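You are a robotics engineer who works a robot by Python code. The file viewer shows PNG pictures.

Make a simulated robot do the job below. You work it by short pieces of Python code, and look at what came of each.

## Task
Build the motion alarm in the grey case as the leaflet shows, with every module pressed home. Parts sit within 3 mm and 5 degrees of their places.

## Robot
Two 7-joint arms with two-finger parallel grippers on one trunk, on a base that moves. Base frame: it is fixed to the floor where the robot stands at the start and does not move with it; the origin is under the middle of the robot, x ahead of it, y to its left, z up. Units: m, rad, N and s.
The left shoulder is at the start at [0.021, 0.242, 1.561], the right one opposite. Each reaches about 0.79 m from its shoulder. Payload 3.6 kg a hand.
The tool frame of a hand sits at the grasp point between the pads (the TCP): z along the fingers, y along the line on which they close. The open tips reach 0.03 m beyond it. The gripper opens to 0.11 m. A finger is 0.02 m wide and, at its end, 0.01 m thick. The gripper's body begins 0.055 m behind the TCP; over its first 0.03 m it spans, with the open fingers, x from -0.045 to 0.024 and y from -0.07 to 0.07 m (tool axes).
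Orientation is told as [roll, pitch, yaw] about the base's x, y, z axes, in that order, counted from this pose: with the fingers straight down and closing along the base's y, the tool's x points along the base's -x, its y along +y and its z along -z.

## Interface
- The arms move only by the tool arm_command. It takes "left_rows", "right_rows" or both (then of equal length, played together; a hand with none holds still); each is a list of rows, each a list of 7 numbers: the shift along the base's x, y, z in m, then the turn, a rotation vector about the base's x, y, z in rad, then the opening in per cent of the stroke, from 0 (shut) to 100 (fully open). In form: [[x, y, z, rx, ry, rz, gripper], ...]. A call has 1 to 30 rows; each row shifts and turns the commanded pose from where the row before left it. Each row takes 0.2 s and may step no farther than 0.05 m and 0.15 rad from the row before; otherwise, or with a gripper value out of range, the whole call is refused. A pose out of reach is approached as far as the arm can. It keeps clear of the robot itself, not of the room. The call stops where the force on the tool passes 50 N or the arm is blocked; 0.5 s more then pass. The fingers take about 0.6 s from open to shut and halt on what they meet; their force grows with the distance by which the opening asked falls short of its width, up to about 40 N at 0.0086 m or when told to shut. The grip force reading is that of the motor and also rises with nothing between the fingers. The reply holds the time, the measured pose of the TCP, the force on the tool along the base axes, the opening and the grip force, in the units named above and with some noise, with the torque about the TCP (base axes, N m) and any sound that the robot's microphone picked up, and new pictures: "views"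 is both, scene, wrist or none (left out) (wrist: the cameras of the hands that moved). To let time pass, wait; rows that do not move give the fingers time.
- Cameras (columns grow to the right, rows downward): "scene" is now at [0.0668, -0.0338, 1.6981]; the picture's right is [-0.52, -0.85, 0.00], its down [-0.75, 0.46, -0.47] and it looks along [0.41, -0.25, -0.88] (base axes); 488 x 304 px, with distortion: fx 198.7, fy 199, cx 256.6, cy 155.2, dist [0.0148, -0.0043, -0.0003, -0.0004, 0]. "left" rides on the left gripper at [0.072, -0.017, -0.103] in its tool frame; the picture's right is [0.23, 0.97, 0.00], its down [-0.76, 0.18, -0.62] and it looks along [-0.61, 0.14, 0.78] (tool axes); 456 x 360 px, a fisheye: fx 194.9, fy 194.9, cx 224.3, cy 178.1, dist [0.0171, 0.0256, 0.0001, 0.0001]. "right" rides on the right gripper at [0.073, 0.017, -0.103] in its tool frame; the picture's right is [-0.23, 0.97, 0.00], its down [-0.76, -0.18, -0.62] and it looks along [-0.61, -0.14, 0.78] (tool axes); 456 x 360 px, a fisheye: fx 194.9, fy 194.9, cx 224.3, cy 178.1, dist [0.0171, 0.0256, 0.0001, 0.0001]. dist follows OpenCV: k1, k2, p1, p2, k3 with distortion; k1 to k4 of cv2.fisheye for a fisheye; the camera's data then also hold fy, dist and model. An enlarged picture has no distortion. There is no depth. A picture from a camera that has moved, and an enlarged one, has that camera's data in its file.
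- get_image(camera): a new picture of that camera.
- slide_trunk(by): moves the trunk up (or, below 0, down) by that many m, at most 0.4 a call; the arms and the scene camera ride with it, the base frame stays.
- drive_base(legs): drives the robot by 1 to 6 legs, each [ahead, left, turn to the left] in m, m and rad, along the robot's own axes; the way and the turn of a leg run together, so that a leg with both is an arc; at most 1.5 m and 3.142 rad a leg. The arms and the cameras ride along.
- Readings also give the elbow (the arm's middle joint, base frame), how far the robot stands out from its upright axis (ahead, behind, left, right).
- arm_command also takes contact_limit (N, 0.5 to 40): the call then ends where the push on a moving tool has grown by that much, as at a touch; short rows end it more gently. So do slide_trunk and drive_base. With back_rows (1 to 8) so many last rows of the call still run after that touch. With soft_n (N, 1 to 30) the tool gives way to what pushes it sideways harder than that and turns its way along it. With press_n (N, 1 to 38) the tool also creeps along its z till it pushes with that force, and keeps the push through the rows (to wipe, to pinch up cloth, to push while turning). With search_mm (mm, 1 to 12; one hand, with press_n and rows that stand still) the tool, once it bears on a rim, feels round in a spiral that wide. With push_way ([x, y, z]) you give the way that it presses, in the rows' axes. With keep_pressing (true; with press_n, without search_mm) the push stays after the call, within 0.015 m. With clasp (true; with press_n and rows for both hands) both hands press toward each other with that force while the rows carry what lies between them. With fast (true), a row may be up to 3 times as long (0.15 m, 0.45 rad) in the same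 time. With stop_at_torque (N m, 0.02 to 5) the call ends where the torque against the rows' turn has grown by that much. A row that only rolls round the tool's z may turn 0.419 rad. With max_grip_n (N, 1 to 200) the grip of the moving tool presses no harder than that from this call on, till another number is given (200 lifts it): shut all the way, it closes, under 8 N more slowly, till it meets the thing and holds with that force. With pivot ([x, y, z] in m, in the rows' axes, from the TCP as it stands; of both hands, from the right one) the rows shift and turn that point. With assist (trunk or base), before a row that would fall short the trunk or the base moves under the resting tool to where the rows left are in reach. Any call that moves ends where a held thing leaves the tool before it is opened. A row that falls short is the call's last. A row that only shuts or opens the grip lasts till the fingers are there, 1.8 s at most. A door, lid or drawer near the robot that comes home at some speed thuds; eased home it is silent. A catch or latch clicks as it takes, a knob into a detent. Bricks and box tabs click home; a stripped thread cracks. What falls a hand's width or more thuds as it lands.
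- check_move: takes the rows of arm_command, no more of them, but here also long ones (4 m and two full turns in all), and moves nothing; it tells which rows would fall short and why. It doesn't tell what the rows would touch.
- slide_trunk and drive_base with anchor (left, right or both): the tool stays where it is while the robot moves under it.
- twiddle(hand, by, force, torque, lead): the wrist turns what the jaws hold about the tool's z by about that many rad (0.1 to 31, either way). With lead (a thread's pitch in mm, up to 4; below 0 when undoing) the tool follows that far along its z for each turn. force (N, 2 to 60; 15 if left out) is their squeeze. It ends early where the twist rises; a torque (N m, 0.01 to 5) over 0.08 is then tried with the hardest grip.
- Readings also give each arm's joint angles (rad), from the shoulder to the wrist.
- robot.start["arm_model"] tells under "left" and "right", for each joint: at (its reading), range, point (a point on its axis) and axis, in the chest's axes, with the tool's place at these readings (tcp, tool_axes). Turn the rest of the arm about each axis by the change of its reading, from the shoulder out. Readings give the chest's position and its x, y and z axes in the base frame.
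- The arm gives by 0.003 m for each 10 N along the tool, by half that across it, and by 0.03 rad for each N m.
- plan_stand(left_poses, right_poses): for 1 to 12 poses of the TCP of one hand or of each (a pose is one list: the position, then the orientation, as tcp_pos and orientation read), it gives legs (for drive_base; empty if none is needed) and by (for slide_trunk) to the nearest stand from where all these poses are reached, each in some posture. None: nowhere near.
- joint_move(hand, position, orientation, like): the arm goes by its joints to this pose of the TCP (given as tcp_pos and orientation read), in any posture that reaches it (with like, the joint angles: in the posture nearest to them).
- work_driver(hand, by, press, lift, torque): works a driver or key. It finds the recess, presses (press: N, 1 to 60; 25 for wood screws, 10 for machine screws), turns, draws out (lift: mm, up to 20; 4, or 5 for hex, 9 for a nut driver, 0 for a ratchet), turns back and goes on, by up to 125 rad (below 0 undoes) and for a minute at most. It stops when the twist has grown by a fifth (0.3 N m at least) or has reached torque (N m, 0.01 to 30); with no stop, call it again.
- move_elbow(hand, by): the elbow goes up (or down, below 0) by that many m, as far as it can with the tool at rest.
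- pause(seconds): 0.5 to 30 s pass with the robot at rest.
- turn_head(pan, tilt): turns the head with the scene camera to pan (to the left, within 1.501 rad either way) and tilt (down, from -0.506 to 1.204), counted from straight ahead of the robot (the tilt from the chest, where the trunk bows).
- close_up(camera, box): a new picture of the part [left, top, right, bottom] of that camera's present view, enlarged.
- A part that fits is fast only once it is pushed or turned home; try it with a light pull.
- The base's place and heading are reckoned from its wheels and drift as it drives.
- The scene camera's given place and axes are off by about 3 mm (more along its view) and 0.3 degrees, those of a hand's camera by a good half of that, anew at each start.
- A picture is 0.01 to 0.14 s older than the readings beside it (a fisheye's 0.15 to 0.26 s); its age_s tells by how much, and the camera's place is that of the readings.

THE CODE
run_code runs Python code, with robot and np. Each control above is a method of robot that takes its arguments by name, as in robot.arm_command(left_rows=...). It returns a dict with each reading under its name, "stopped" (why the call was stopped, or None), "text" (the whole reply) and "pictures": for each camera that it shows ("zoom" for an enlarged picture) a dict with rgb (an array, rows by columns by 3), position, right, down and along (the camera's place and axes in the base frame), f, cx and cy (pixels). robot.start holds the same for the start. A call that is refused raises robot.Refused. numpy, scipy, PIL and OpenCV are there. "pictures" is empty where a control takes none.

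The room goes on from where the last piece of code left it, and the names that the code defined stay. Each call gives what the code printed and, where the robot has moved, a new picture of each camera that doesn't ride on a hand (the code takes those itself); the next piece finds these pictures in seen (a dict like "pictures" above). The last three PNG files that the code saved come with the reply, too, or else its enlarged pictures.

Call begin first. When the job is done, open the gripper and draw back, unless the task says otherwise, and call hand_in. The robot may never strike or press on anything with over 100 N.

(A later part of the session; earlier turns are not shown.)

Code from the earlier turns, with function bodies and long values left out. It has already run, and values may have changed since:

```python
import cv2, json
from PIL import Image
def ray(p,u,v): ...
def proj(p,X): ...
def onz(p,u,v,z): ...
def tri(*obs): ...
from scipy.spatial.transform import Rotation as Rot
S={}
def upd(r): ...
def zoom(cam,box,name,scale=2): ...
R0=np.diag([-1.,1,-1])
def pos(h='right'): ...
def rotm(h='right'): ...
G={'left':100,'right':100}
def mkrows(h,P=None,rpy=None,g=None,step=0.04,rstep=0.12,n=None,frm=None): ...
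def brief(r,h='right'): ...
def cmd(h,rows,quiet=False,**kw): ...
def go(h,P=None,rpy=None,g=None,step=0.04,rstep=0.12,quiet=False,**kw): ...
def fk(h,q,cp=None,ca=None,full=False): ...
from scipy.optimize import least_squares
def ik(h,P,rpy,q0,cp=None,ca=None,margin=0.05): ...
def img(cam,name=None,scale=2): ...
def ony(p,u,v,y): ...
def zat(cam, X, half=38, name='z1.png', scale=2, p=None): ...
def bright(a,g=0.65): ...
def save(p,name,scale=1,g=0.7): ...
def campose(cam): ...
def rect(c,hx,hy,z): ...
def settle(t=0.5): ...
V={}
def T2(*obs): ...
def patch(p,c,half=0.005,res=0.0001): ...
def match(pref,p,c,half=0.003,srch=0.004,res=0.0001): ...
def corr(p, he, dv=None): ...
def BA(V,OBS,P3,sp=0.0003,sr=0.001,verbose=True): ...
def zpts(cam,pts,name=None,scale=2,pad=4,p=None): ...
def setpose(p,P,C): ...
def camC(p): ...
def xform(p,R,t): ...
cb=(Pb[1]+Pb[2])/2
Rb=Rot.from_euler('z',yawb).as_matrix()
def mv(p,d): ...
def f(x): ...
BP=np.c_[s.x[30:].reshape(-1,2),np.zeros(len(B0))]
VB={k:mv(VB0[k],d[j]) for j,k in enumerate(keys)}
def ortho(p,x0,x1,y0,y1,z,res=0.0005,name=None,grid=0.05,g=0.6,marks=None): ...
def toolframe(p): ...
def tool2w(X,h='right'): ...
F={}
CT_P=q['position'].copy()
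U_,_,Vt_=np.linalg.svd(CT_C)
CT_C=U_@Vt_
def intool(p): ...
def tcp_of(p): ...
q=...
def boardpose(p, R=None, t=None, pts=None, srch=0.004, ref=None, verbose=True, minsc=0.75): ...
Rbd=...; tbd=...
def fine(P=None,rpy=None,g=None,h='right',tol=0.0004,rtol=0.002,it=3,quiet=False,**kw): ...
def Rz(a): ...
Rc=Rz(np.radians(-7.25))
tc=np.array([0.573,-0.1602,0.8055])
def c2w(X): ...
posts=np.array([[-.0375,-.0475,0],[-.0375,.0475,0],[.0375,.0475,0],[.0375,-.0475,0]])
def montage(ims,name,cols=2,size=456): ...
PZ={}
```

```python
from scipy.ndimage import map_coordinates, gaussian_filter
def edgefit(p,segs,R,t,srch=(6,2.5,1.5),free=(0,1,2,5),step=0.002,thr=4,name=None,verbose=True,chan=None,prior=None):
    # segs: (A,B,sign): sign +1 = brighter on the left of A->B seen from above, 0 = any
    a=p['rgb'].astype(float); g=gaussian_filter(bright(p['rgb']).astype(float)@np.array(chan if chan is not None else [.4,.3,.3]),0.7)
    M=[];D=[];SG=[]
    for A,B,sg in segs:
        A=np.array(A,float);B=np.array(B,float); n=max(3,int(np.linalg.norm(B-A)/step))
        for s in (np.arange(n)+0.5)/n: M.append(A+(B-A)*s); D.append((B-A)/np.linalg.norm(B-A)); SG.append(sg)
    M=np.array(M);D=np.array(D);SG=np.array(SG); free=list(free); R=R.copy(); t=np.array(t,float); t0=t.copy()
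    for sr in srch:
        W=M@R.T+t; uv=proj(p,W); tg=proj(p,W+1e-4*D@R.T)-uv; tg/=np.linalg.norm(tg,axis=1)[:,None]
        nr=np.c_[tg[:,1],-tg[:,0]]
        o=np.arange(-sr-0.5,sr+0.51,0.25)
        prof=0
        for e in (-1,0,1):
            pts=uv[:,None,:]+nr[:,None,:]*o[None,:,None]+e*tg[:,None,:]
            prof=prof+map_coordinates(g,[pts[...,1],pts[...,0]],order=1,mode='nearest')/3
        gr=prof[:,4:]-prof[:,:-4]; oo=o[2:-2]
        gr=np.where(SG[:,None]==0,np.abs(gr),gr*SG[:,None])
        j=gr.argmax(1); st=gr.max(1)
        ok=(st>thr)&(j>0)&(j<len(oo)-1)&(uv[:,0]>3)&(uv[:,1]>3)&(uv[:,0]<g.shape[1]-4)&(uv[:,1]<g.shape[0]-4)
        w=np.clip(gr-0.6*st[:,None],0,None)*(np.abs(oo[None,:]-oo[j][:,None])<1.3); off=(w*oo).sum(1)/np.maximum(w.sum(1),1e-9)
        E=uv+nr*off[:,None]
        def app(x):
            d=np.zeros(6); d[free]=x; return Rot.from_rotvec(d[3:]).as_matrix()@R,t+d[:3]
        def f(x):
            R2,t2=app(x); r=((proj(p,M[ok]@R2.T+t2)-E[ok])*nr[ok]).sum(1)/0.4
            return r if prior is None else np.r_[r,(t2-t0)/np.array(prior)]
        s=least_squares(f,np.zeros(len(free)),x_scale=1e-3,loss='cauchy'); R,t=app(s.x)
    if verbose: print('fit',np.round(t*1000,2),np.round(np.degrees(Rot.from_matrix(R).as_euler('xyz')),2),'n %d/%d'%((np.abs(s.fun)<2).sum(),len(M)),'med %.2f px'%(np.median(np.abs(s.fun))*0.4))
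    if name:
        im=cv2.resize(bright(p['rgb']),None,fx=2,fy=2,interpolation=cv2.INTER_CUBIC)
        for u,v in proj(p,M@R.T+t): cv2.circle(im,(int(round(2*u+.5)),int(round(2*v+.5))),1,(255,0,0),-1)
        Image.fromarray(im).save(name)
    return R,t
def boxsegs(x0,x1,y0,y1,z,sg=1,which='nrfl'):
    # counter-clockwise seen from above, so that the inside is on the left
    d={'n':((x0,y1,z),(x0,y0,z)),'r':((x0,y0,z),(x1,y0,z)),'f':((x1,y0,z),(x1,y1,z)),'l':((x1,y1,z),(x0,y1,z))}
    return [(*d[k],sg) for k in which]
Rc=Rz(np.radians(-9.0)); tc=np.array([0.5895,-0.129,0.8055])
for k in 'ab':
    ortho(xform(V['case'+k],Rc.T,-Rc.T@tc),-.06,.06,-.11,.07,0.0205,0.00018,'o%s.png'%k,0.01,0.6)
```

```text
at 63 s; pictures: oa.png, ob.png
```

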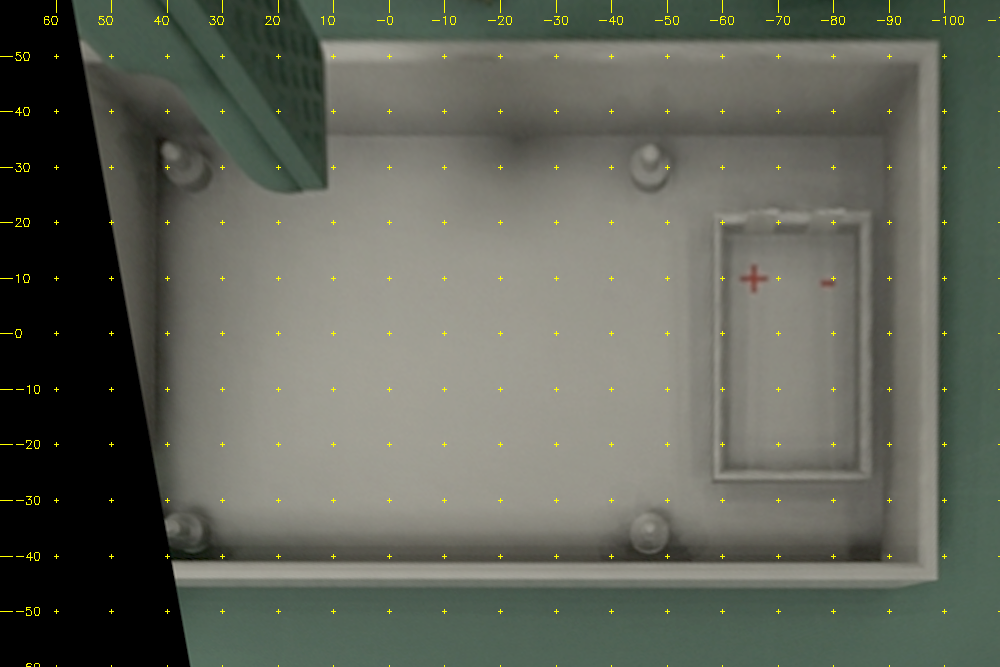

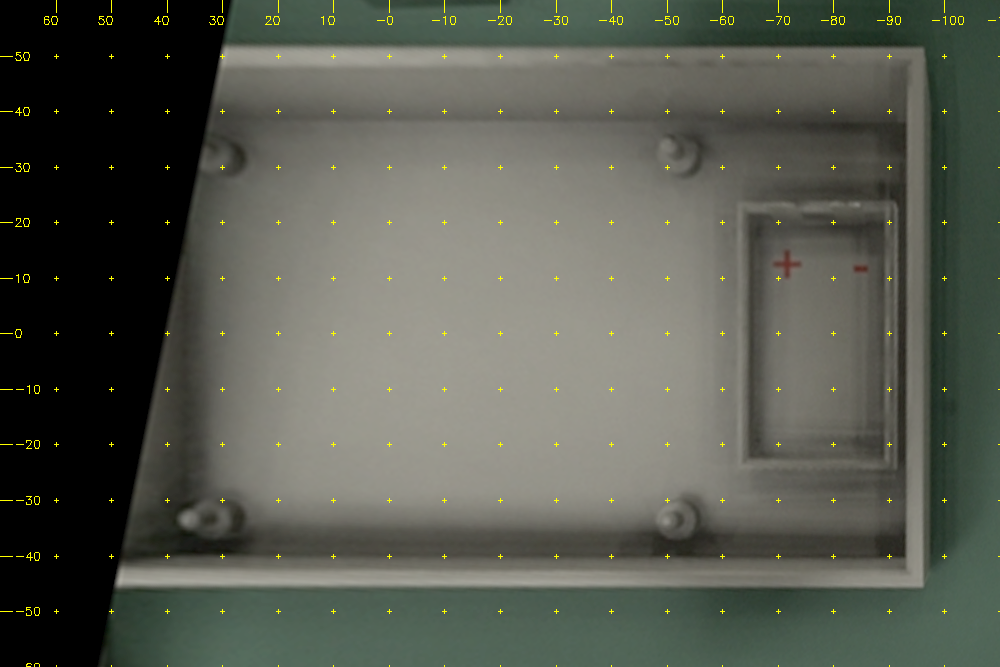

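```python
tc=c2w([0.004,0.001,0])[0]
W=c2w([0,-0.097,0])[0]; yc=np.radians(-9)
go('right',[W[0],W[1],0.92],[0,0,yc],g=16,quiet=True)
fine([W[0],W[1],0.868],[0,0,yc],g=16)
z=zpts('right',c2w(rect([0,-.097],0.05,0.04,0.02)),'z1.png')
CRIM=boxsegs(-.0483,.0483,-.0985,.0585,0.0205,1,'rf')
q=xform(z,Rc.T,-Rc.T@tc); ortho(q,-.06,.06,-.13,-.03,0.0205,0.00015,'o1.png',0.01);
```

```text
right pos [ 0.5789 -0.2236  0.8686] rpy [0.0, -0.001, -0.154] F [0.0, -0.1, -0.2] T [0.0, -0.01, -0.01] w 0.018 gf 0.1 | stop: None []
at 68 s; pictures: scene, z1.png, o1.png
```

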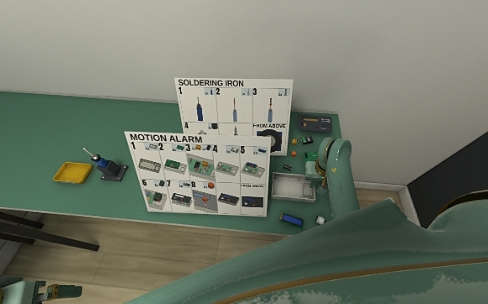

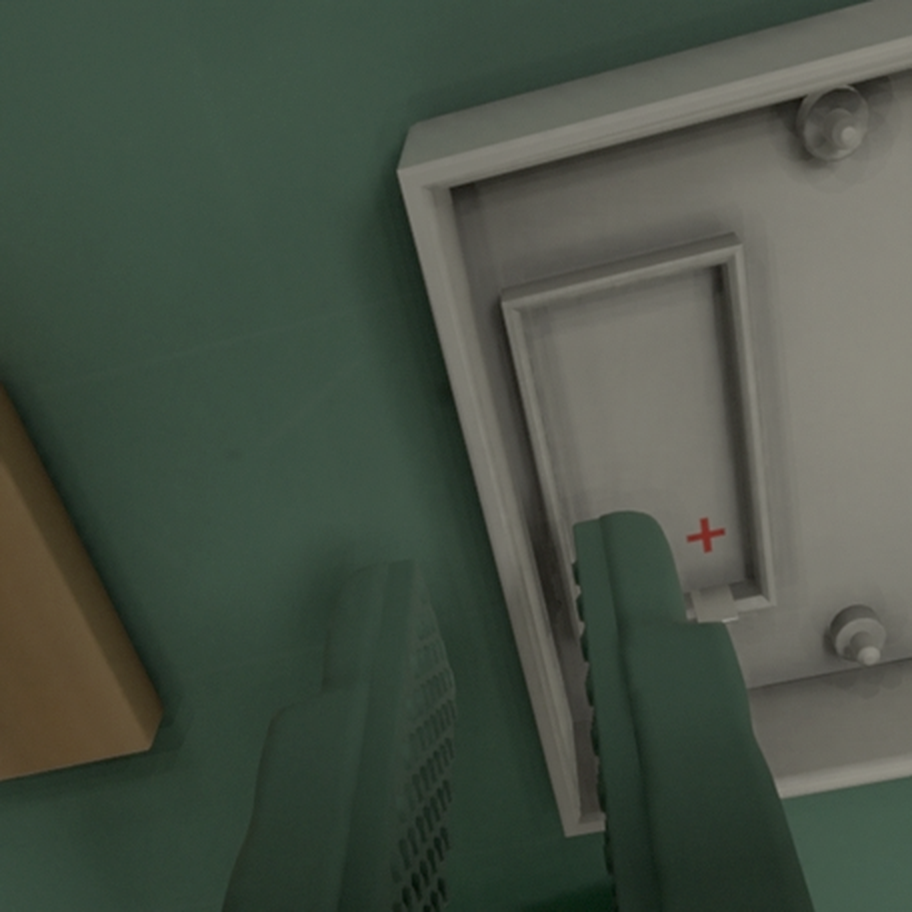

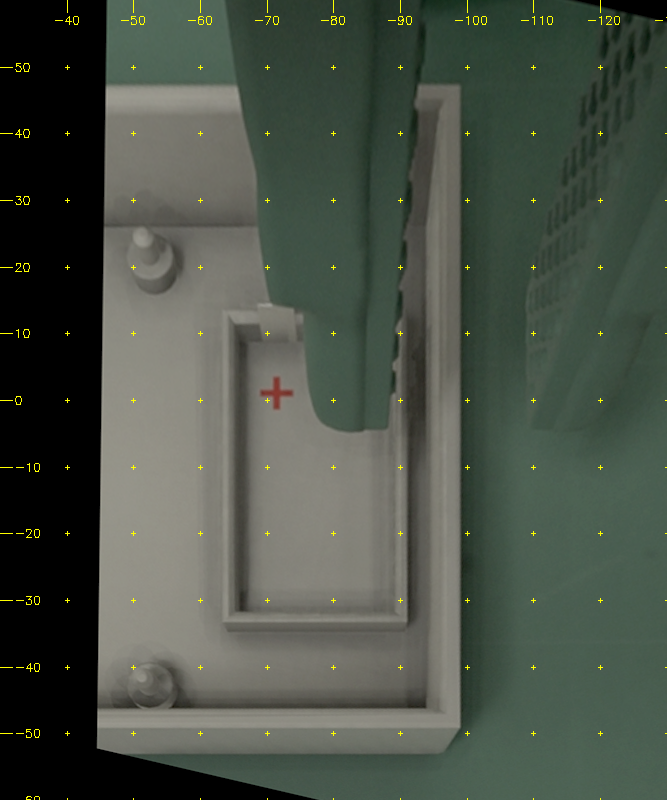

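```python
r=go('right',[W[0],W[1]-0.0003,0.843],None,g=16,contact_limit=4,step=0.01)
if not r['stopped']:
    cmd('right',[[0,0,0,0,0,0,0]],max_grip_n=15); r=settle(0.6); brief(r)
    tc_t=np.array([0.573,-0.163,0.8055]); Wt=tc_t+Rz(np.radians(-7.5))@[0,-0.097,0]
    r=go('right',[Wt[0],Wt[1],pos()[2]+0.0003],[0,0,np.radians(-7.5)],step=0.005,contact_limit=8); r=settle(0.6); brief(r)
    img('right','r.png')
```

```text
right pos [ 0.5776 -0.2254  0.8421] rpy [0.0, -0.001, -0.154] F [-0.3, -0.1, 0.2] T [-0.01, -0.03, 0.03] w 0.018 gf 0.1 | stop: None []
right pos [ 0.5773 -0.2254  0.8416] rpy [0.0, -0.001, -0.154] F [-1.1, 0.2, 0.8] T [-0.01, 0.01, 0.04] w 0.0025 gf 13.4 | stop: None []
right pos [ 0.5775 -0.2254  0.8416] rpy [0.0, -0.001, -0.154] F [-0.6, -0.3, 0.5] T [0.0, -0.04, 0.02] w 0.0025 gf 13.6 | stop: None []
right pos [ 0.5613 -0.2593  0.843 ] rpy [-0.001, -0.004, -0.139] F [-0.2, 0.0, 0.3] T [-0.03, 0.0, -0.01] w 0.0025 gf 13.5 | stop: None []
right pos [ 0.5614 -0.2591  0.843 ] rpy [-0.001, -0.004, -0.139] F [0.0, -0.2, 0.2] T [-0.04, 0.02, 0.0] w 0.0025 gf 13.6 | stop: None []
at 74 s; pictures: scene, r.png
```

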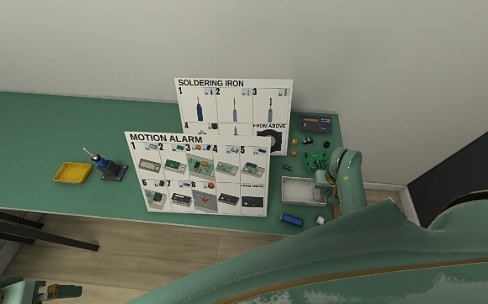

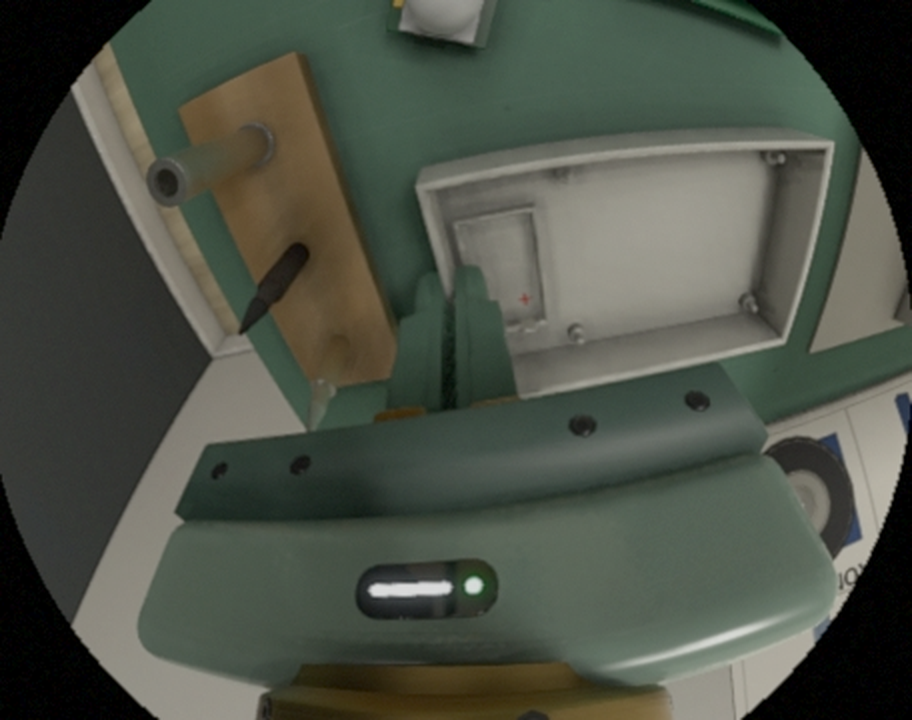

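```python
cmd('right',[[0,0,-0.001,0,0,0,0]],quiet=True); cmd('right',[[0,0,0,0,0,0,14]],quiet=True); settle(0.5)
go('right',pos()+[0,0,0.06],step=0.02,quiet=True)
Rc=Rz(np.radians(-7.9)); tc=np.array([0.5735,-0.163,0.8055])
fine([0.60,-0.185,0.90],[0,0,-0.135],g=100,it=1); p=campose('right')
V['casea']=zpts('right',c2w([[a,b,0.02] for a in(-.052,.052) for b in (.062,-.102)]),p=p)
CRIM=boxsegs(-.0483,.0483,-.0985,.0585,0.0205,1,'rfl')
Rc,tc=edgefit(V['casea'],CRIM,Rc,tc,srch=(8,3,1.5),free=(0,1,5),name='e1.png')
PZ={}
for key,P_,yw,nm in [('a',None,None,'m1.png'),('b',[0.57,-0.16,0.90],1.444,'m2.png')]:
    if P_: fine(P_,[0,0,yw],it=1); p=campose('right'); V['case'+key]=zpts('right',c2w([[a,b,0.02] for a in(-.052,.052) for b in (.062,-.102)]),p=p)
    PZ[key]=[zpts('right',c2w(rect(c,0.012,0.012,0.005)),p=p) for c in posts]
    ims=[]
    for j in (2,3,1,0):
        c=posts[j]; ims.append(ortho(xform(PZ[key][j],Rc.T,-Rc.T@tc),c[0]-.015,c[0]+.015,c[1]-.015,c[1]+.015,0,0.00006,None,0.005,0.6))
    montage(ims,nm,2,500)
```

```text
right pos [ 0.5992 -0.1846  0.9005] rpy [0.0, -0.006, -0.136] F [0.8, 0.8, -0.9] T [-0.01, -0.03, 0.0] w 0.11 gf 0.0 | stop: None []
fit [ 574.24 -163.67  805.5 ] [ 0.    0.   -7.95] n 116/174 med 0.05 px
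right pos [ 0.5706 -0.1598  0.9009] rpy [-0.004, 0.004, 1.448] F [0.0, -0.2, 0.4] T [-0.02, 0.03, -0.01] w 0.11 gf 0.1 | stop: None []
at 82 s; pictures: scene, e1.png, m1.png, m2.png
```

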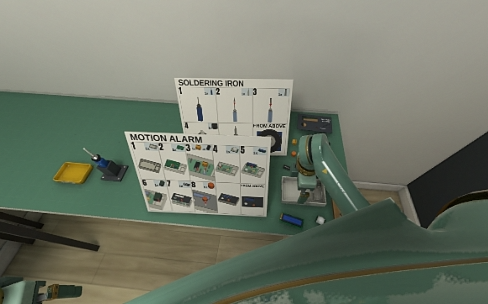

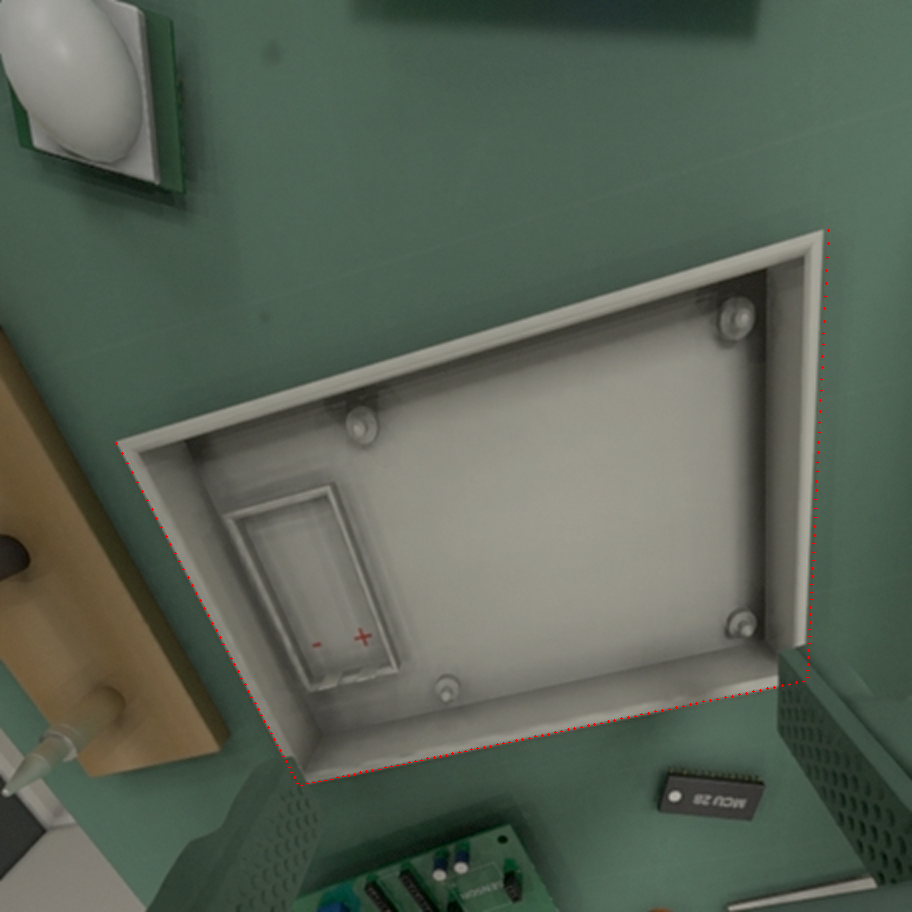

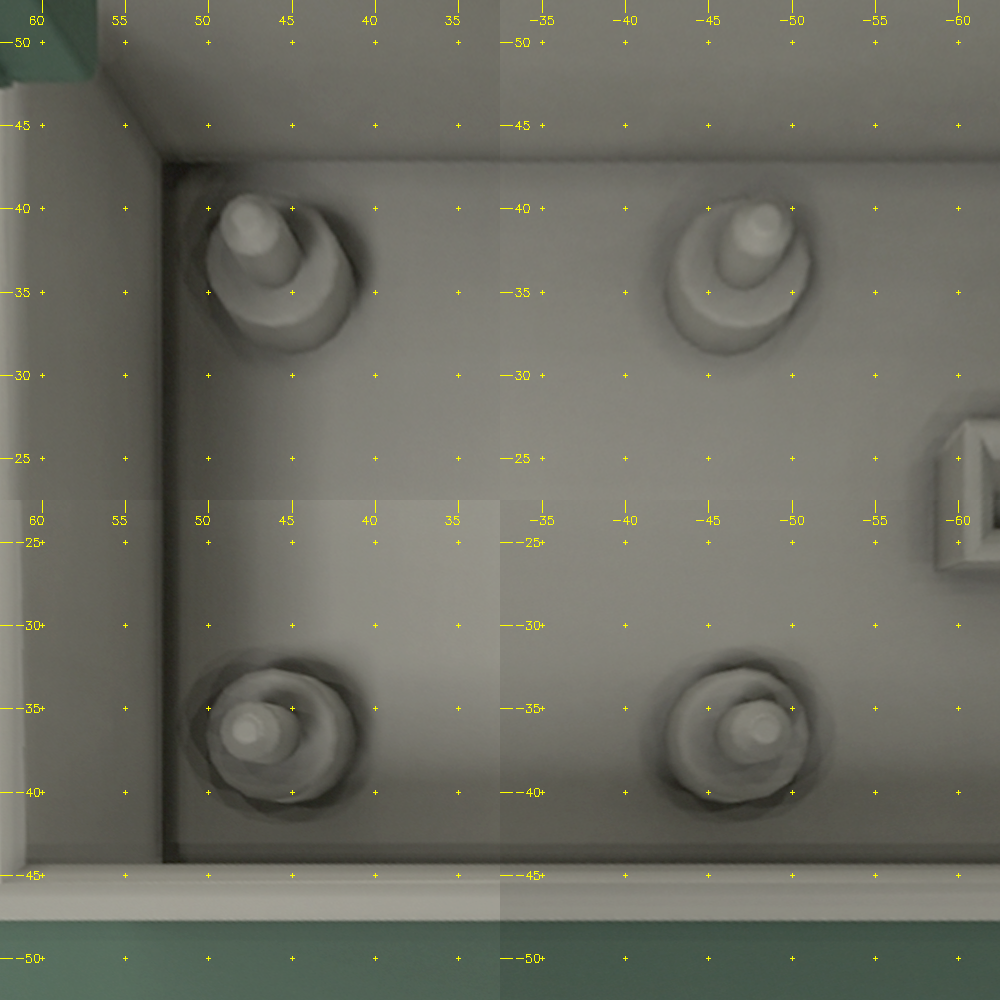

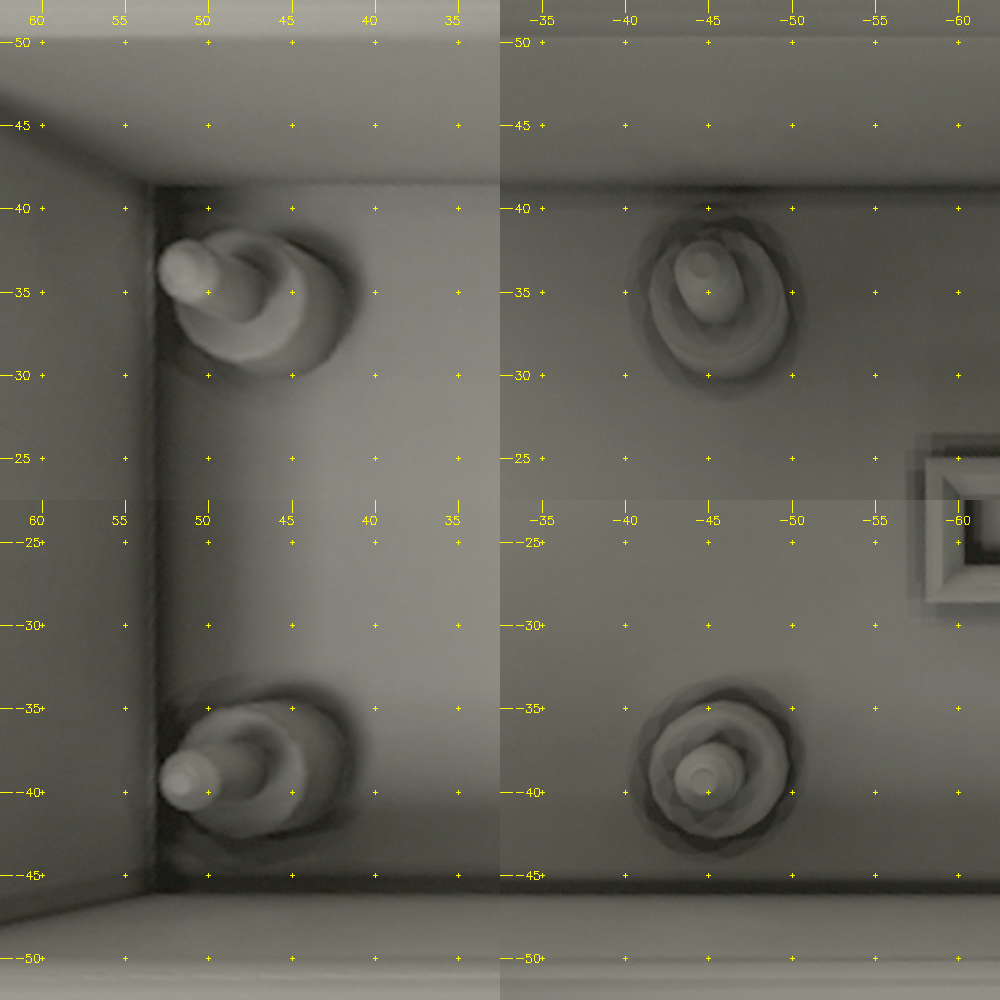

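```python
sh={'a':[(-36.6,-47.1),(-36.5,46.1),(36.8,46.1),(36.7,-47.1)],'b':[(-38.6,-45.5),(-38.7,48.1),(34.8,48.1),(34.9,-45.5)]}
VC={}
for k in 'ab':
    UV=np.array([proj(PZ[k][j],c2w([sh[k][j][0]/1e3,sh[k][j][1]/1e3,0]))[0] for j in range(4)])
    def f(x):
        R=Rz(x[3])@Rc; return np.concatenate([proj(PZ[k][j],R@(posts[j]+[0,0,-.0016])+tc+x[:3])[0]-UV[j] for j in range(4)])
    s=least_squares(f,np.zeros(4),x_scale=1e-3); R=Rz(s.x[3])@Rc; t=tc+s.x[:3]; print(k,t,np.degrees(s.x[3]),np.abs(s.fun).max())
    VC[k]=xform(V['case'+k],R.T,-R.T@t); print(VC[k]['position'])
for k in 'ab':
    for Z in (0.020,0.022,0.024):
        out=[]
        for w,ax in zip('nrfl',(0,1,0,1)):
            R_,t_=edgefit(VC[k],boxsegs(-.048,.048,-.098,.058,Z,1,w),np.eye(3),np.zeros(3),srch=(6,2,1.5),free=(ax,),verbose=False)
            out.append(round(({'n':-.048,'f':.048,'r':-.098,'l':.058}[w]+t_[ax])*1000,2))
        print(k,Z,out)
ortho(VC['a'],-.06,.06,-.11,.07,0.022,0.00018,'oa.png',0.01,0.6);ortho(VC['b'],-.06,.06,-.11,.07,0.022,0.00018,'ob.png',0.01,0.6);
```

```text
a [ 0.5752 -0.1643  0.803 ] -0.02860102964691734 0.882018264110684
[-0.0469 -0.0032  0.1977]
b [ 0.573  -0.161   0.8037] 0.03708083798542852 1.3143551642260718
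[-0.0189 -0.0714  0.1987]
a 0.02 [np.float64(-48.76), np.float64(-99.69), np.float64(48.84), np.float64(58.95)]
a 0.022 [np.float64(-48.74), np.float64(-98.6), np.float64(47.76), np.float64(58.25)]
a 0.024 [np.float64(-48.72), np.float64(-97.51), np.float64(46.68), np.float64(57.56)]
b 0.02 [np.float64(-48.74), np.float64(-99.3), np.float64(48.87), np.float64(59.26)]
b 0.022 [np.float64(-48.4), np.float64(-98.99), np.float64(48.12), np.float64(57.79)]
b 0.024 [np.float64(-48.07), np.float64(-98.68), np.float64(47.36), np.float64(56.33)]
at 82 s; pictures: oa.png, ob.png
```

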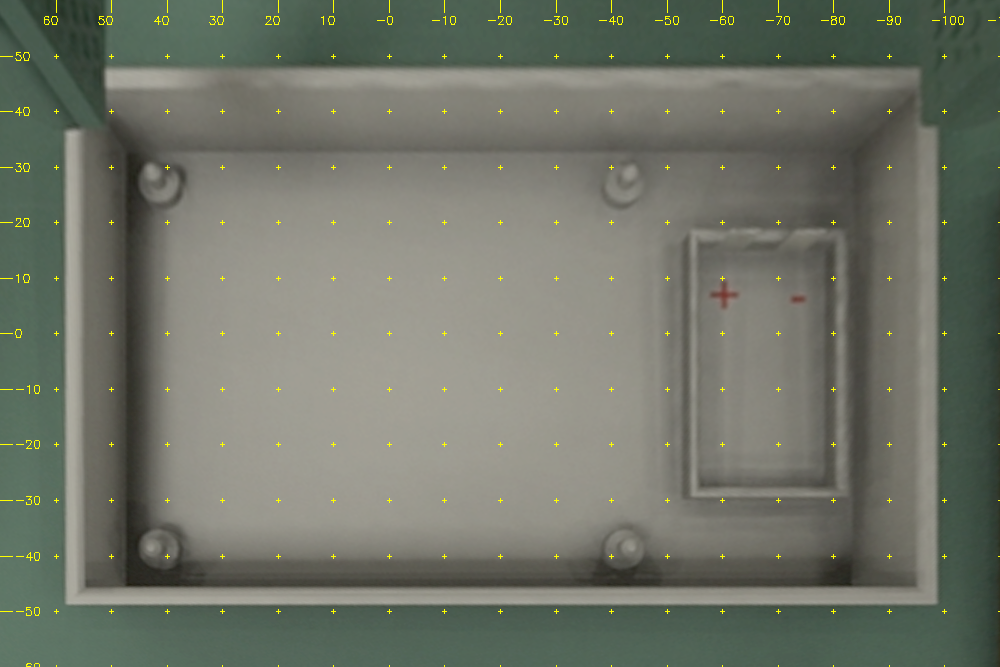

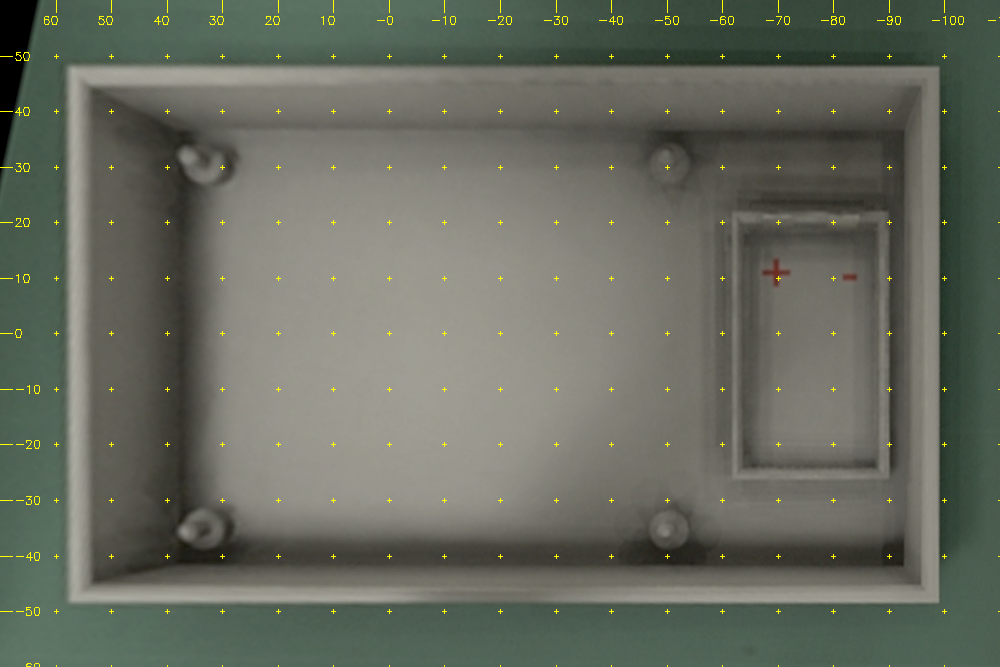

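```python
CRIM=lambda w: boxsegs(-.0486,.0486,-.09925,.0587,0.0207,1,w)
Rc=Rz(np.radians(-7.95)); tc=np.array([0.5745,-0.163,0.8033])
POT=np.array([-0.029,-0.030,0.0])
yb=Rot.from_matrix(Rbd).as_euler('xyz')[2]
W=Rbd@POT+tbd
go('right',[W[0],W[1],0.90],[0,0,yb],g=16,quiet=True)
fine([W[0],W[1],0.879],[0,0,yb],g=16)
def b2w(X): return np.atleast_2d(np.array(X,float))@Rbd.T+tbd
z=zpts('right',b2w(rect([0,0],0.043,0.053,0)),'z1.png')
Rbd,tbd=boardpose(z,Rbd,tbd)
T,R=tcp_of(z); print('tcp in board',(T-tbd)@Rbd*1000, np.degrees(Rot.from_matrix(Rbd.T@R@R0).as_euler('xyz')))
```

```text
right pos [ 0.6739 -0.2954  0.8792] rpy [-0.002, 0.0, 0.041] F [-0.2, -0.1, -0.7] T [0.0, 0.01, -0.01] w 0.0172 gf 0.0 | stop: None []
board [ 700.13 -264.54  812.42] [-0.01  0.01  2.45] 16 rms 0.28
tcp in board [-28.8891 -31.3095  67.4189] [-0.0834  0.0348 -0.1911]
at 90 s; pictures: scene, z1.png
```

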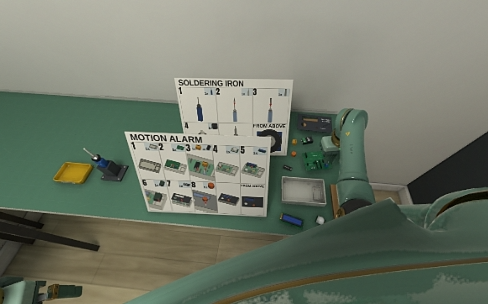

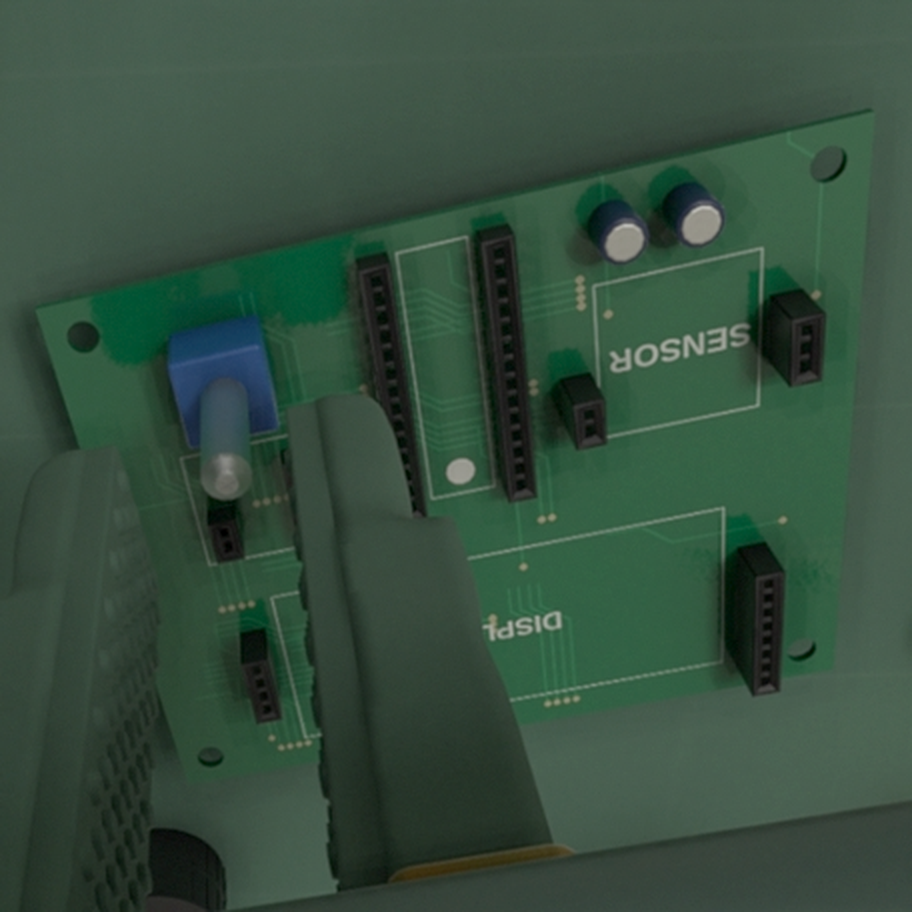

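```python
def rel(d=(0,0,0),rv=(0,0,0),g=None,h='right',step=0.01,rstep=0.1,quiet=True,**kw):
    d=np.array(d,float); rv=np.array(rv,float)
    n=int(max(1,np.ceil(np.linalg.norm(d)/step),np.ceil(np.linalg.norm(rv)/rstep)))
    r=cmd(h,[[*map(float,d/n),*map(float,rv/n),float(G[h] if g is None else g)]]*n,quiet=True,**kw)
    if r['stopped'] or not quiet: brief(r,h)
    return r
def look_board(name=None,pts=None,**kw):
    global Rbd,tbd
    z=zpts('right',b2w(rect([0,0],0.043,0.053,0)),name)
    Rbd,tbd=boardpose(z,Rbd,tbd,pts=pts,**kw)
    T,R=tcp_of(z); Tb=(T-tbd)@Rbd; e=Rot.from_matrix(Rbd.T@R@R0).as_euler('xyz')
    print('  tcp in board',np.round(Tb*1000,2),np.round(np.degrees(e),2))
    return z,Tb,Rbd.T@R@R0
def servo_board(Tb,Rt,want,yaw=0,**kw):
    d=Rbd@(np.array(want)-Tb); rv=Rbd@Rot.from_matrix(Rz(yaw)@Rt.T).as_rotvec()
    r=rel(d,rv,**kw); settle(0.5); return r
z,Tb,Rt=look_board()
servo_board(Tb,Rt,[-.029,-.030,0.045],contact_limit=4)
z,Tb,Rt=look_board()
servo_board(Tb,Rt,[-.029,-.030,0.043],contact_limit=4)
z,Tb,Rt=look_board('z1.png')
```

```text
board [ 700.13 -264.59  812.23] [-0.    0.04  2.44] 16 rms 0.27
  tcp in board [-28.92 -31.26  67.6 ] [-0.09  0.   -0.18]
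board [ 702.01 -264.13  812.08] [0.04 0.03 2.65] 14 rms 0.31
  tcp in board [-28.   -29.51  44.44] [-0.09  0.04  0.27]
board [ 700.94 -263.31  812.41] [-0.02 -0.    2.61] 14 rms 0.61
  tcp in board [-28.79 -30.09  43.3 ] [ 0.43  0.04 -0.2 ]
at 93 s; pictures: scene, z1.png
```

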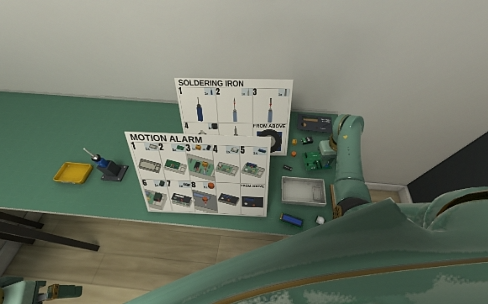

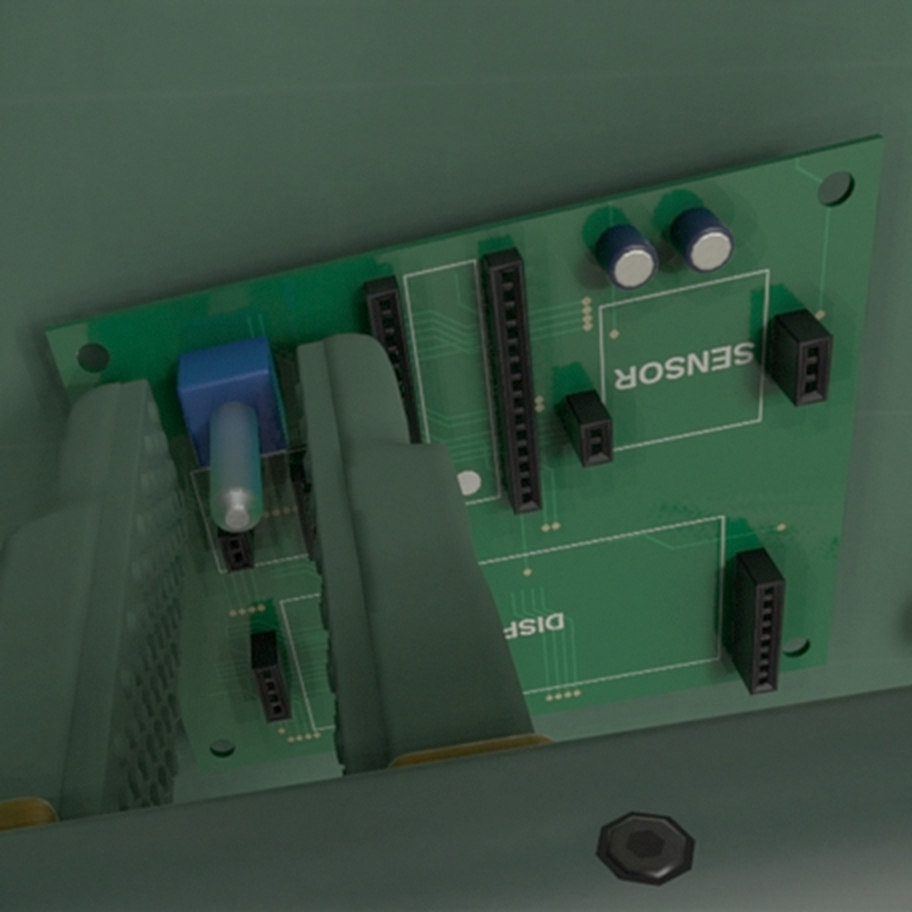

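```python
r=rel(Rbd@(np.array([-.029,-.030,0.034])-Tb),contact_limit=3,step=0.004,quiet=False); settle(0.5)
z,Tb,Rt=look_board()
if not r['stopped'] and abs(Tb[1]+0.030)<0.0015:
    cmd('right',[[0,0,0,0,0,0,0]],max_grip_n=35); brief(settle(0.6))
    z,Tb,Rt=look_board()
    rel([0,0,0.015],step=0.005); brief(settle(0.8)); tbd=tbd+[0,0,0.015]
    z,Tb,Rt=look_board('z1.png')
```

```text
right pos [ 0.6742 -0.2944  0.8499] rpy [0.007, 0.001, 0.044] F [0.0, 0.1, 0.8] T [0.0, 0.01, 0.0] w 0.0172 gf 0.1 | stop: stopped in row 3 (right hand): the force on the tool changed by as much as was asked; the commanded pose now lies on the row's line, as far along as the tool got ["stopped in row 3 (right hand): the force on the tool changed by as much as was asked; the commanded pose now lies on the row's line, as far along as the tool got"]
board [ 701.24 -262.39  813.4 ] [-0.01  0.02  2.11] 13 rms 0.68
  tcp in board [-29.55 -30.42  37.03] [0.49 0.06 0.2 ]
at 94 s; pictures: scene, 211_zoom.png
```

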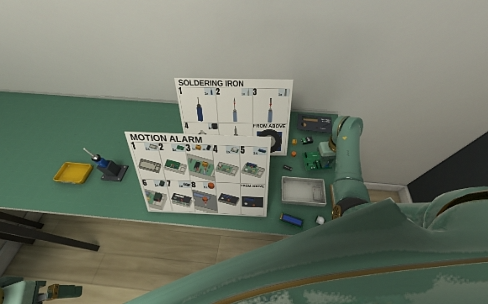

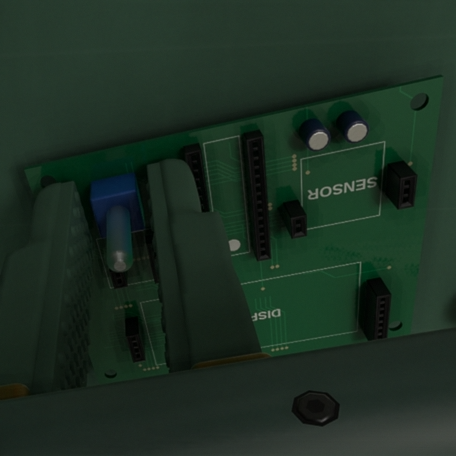

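```python
brief(settle(1.0))
z,Tb,Rt=look_board('z1.png')
z2_=zpts('right',b2w(rect([-.029,-.028],0.016,0.025,0.005)),'z2.png')
ortho(xform(z,Rbd.T,-Rbd.T@tbd),-.045,.045,-.055,.055,0.0,0.00012,'o1.png',0.01,0.5,marks=BP);
```

```text
right pos [ 0.6743 -0.2946  0.8498] rpy [0.007, 0.001, 0.044] F [-0.3, -0.8, -0.3] T [-0.02, 0.02, -0.02] w 0.0172 gf 0.0 | stop: None []
board [ 701.22 -262.36  813.41] [0.03 0.08 2.17] 13 rms 0.58
  tcp in board [-29.5  -30.39  37.02] [ 0.44 -0.01  0.15]
at 95 s; pictures: scene, z1.png, z2.png, o1.png
```

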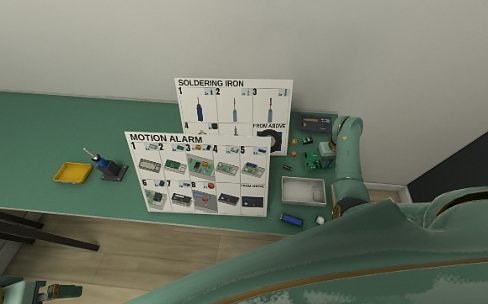

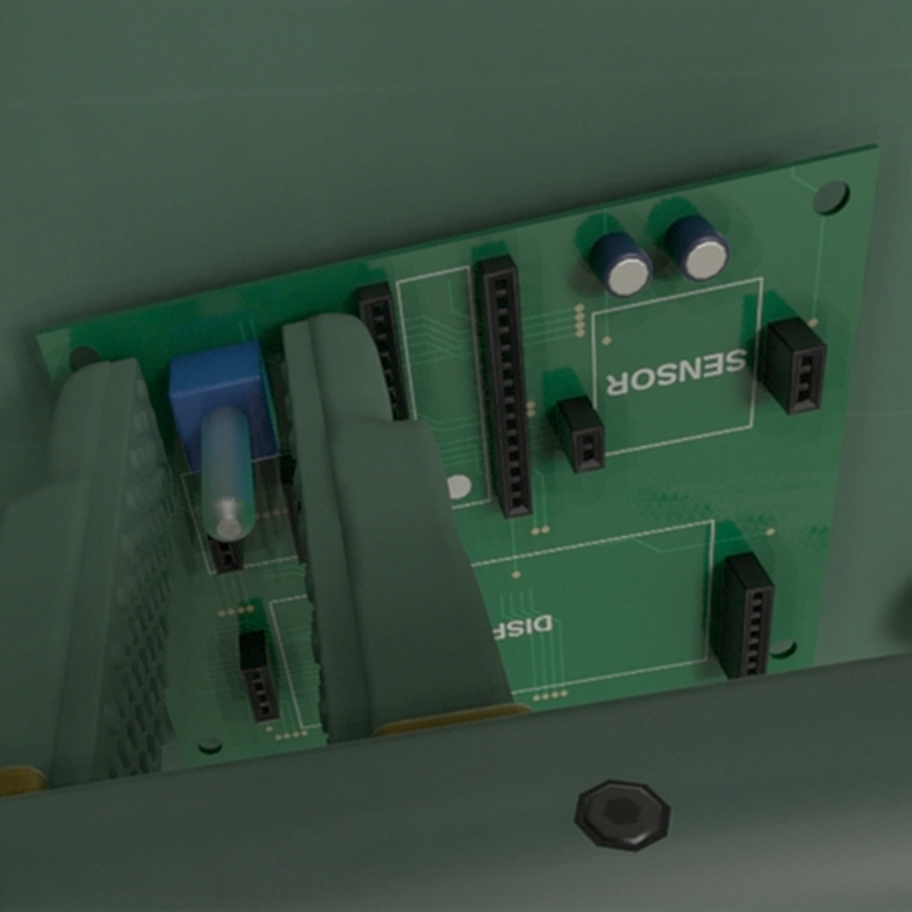

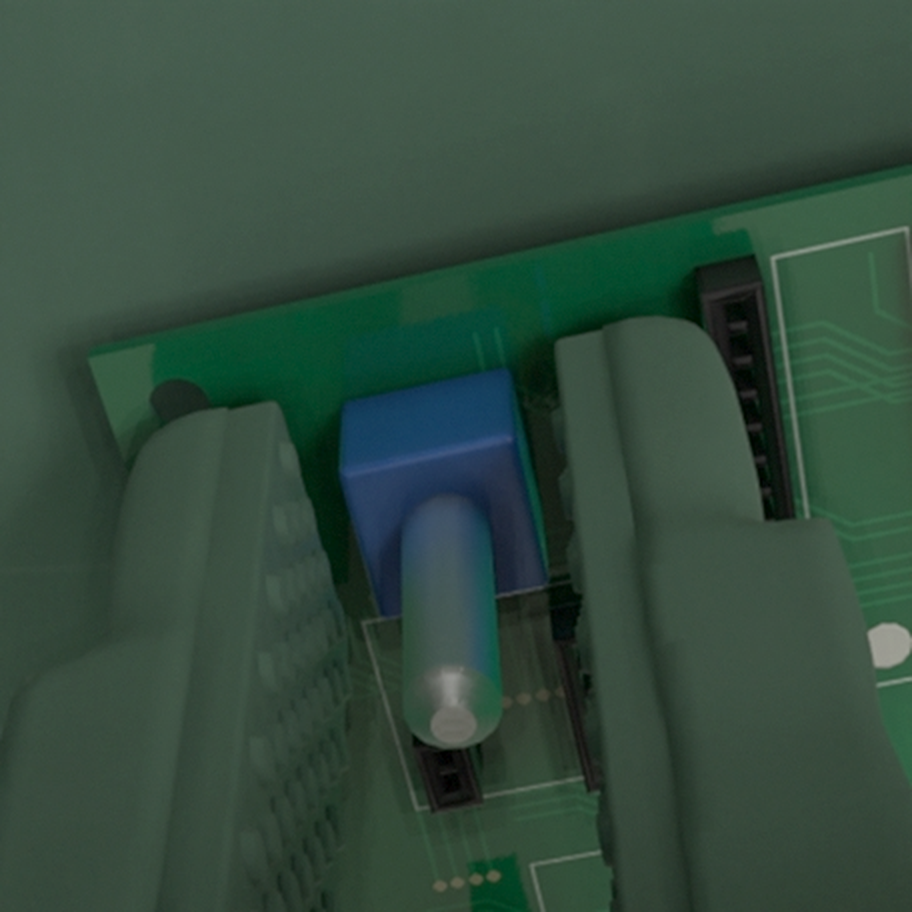

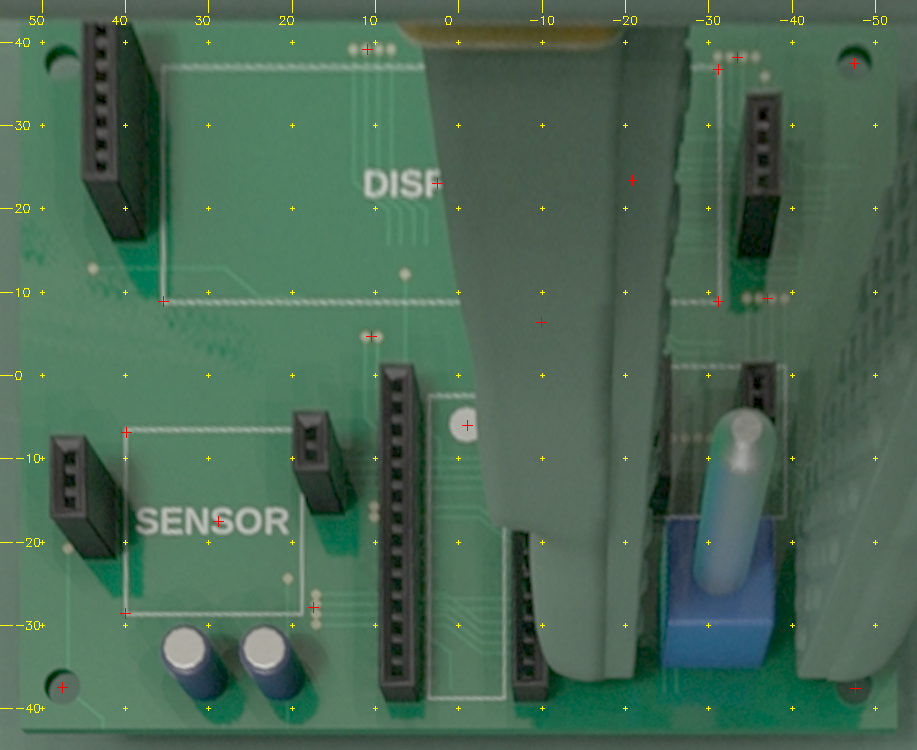

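```python
r=rel([0,0,-0.003],contact_limit=5,step=0.001,quiet=False); brief(settle(0.5))
z,Tb,Rt=look_board('z1.png')
```

```text
right pos [ 0.6748 -0.294   0.8472] rpy [0.007, 0.001, 0.044] F [1.1, -0.3, 0.5] T [0.02, -0.03, -0.01] w 0.0172 gf 0.0 | stop: None []
right pos [ 0.6748 -0.294   0.8474] rpy [0.007, 0.001, 0.044] F [-0.4, -1.0, -1.0] T [0.0, 0.01, 0.0] w 0.0172 gf 0.0 | stop: None []
board [ 701.79 -263.13  812.73] [-0.07  0.02  2.06] 13 rms 0.50
  tcp in board [-28.99 -30.44  34.55] [0.56 0.07 0.26]
at 97 s; pictures: scene, z1.png
```

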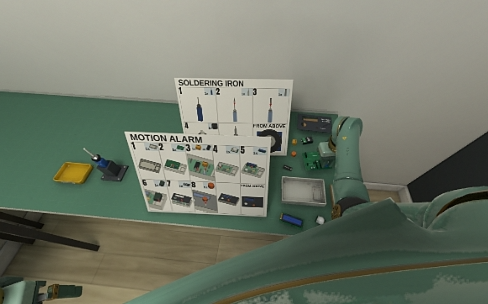

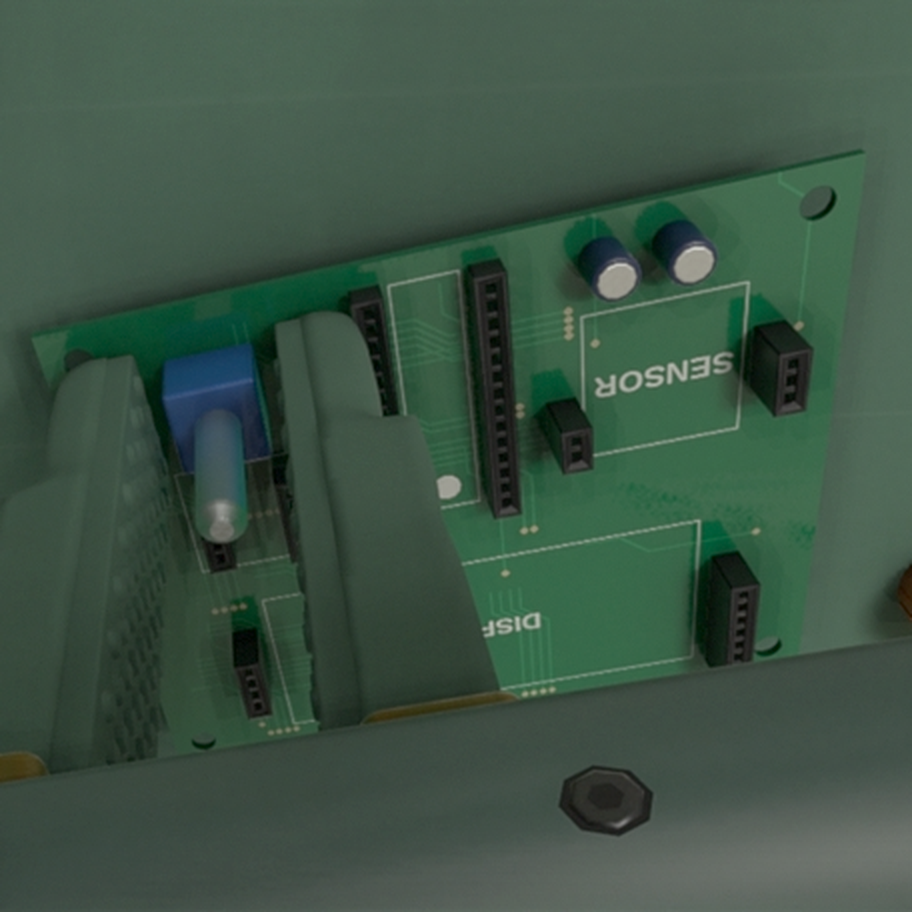

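```python
cmd('right',[[0,0,0,0,0,0,0]],max_grip_n=35); brief(settle(0.6))
z,Tb,Rt=look_board()
rel([0,0,0.015],step=0.004); brief(settle(0.8)); tbd=tbd+[0,0,0.015]
z,Tb,Rt=look_board('z1.png')
```

```text
right pos [ 0.675  -0.2944  0.8477] rpy [0.007, 0.001, 0.044] F [-0.7, -0.3, -0.6] T [-0.01, -0.01, 0.0] w 0.0109 gf 33.1 | stop: None []
right pos [ 0.6751 -0.2942  0.8472] rpy [0.007, 0.001, 0.044] F [0.3, 0.3, 0.7] T [0.02, 0.06, 0.0] w 0.0109 gf 33.3 | stop: None []
board [ 702.19 -263.38  812.82] [0.08 0.02 2.31] 11 rms 0.26
  tcp in board [-29.22 -30.3   34.39] [0.39 0.12 0.01]
right pos [ 0.6748 -0.2945  0.8616] rpy [0.007, 0.001, 0.044] F [0.0, 0.5, -0.7] T [-0.01, 0.0, 0.02] w 0.0109 gf 33.0 | stop: None []
board [ 703.75 -263.7   826.63] [-0.1   0.05  2.24] 11 rms 0.56
  tcp in board [-29.19 -30.35  34.24] [0.46 0.05 0.03]
at 100 s; pictures: scene, z1.png
```

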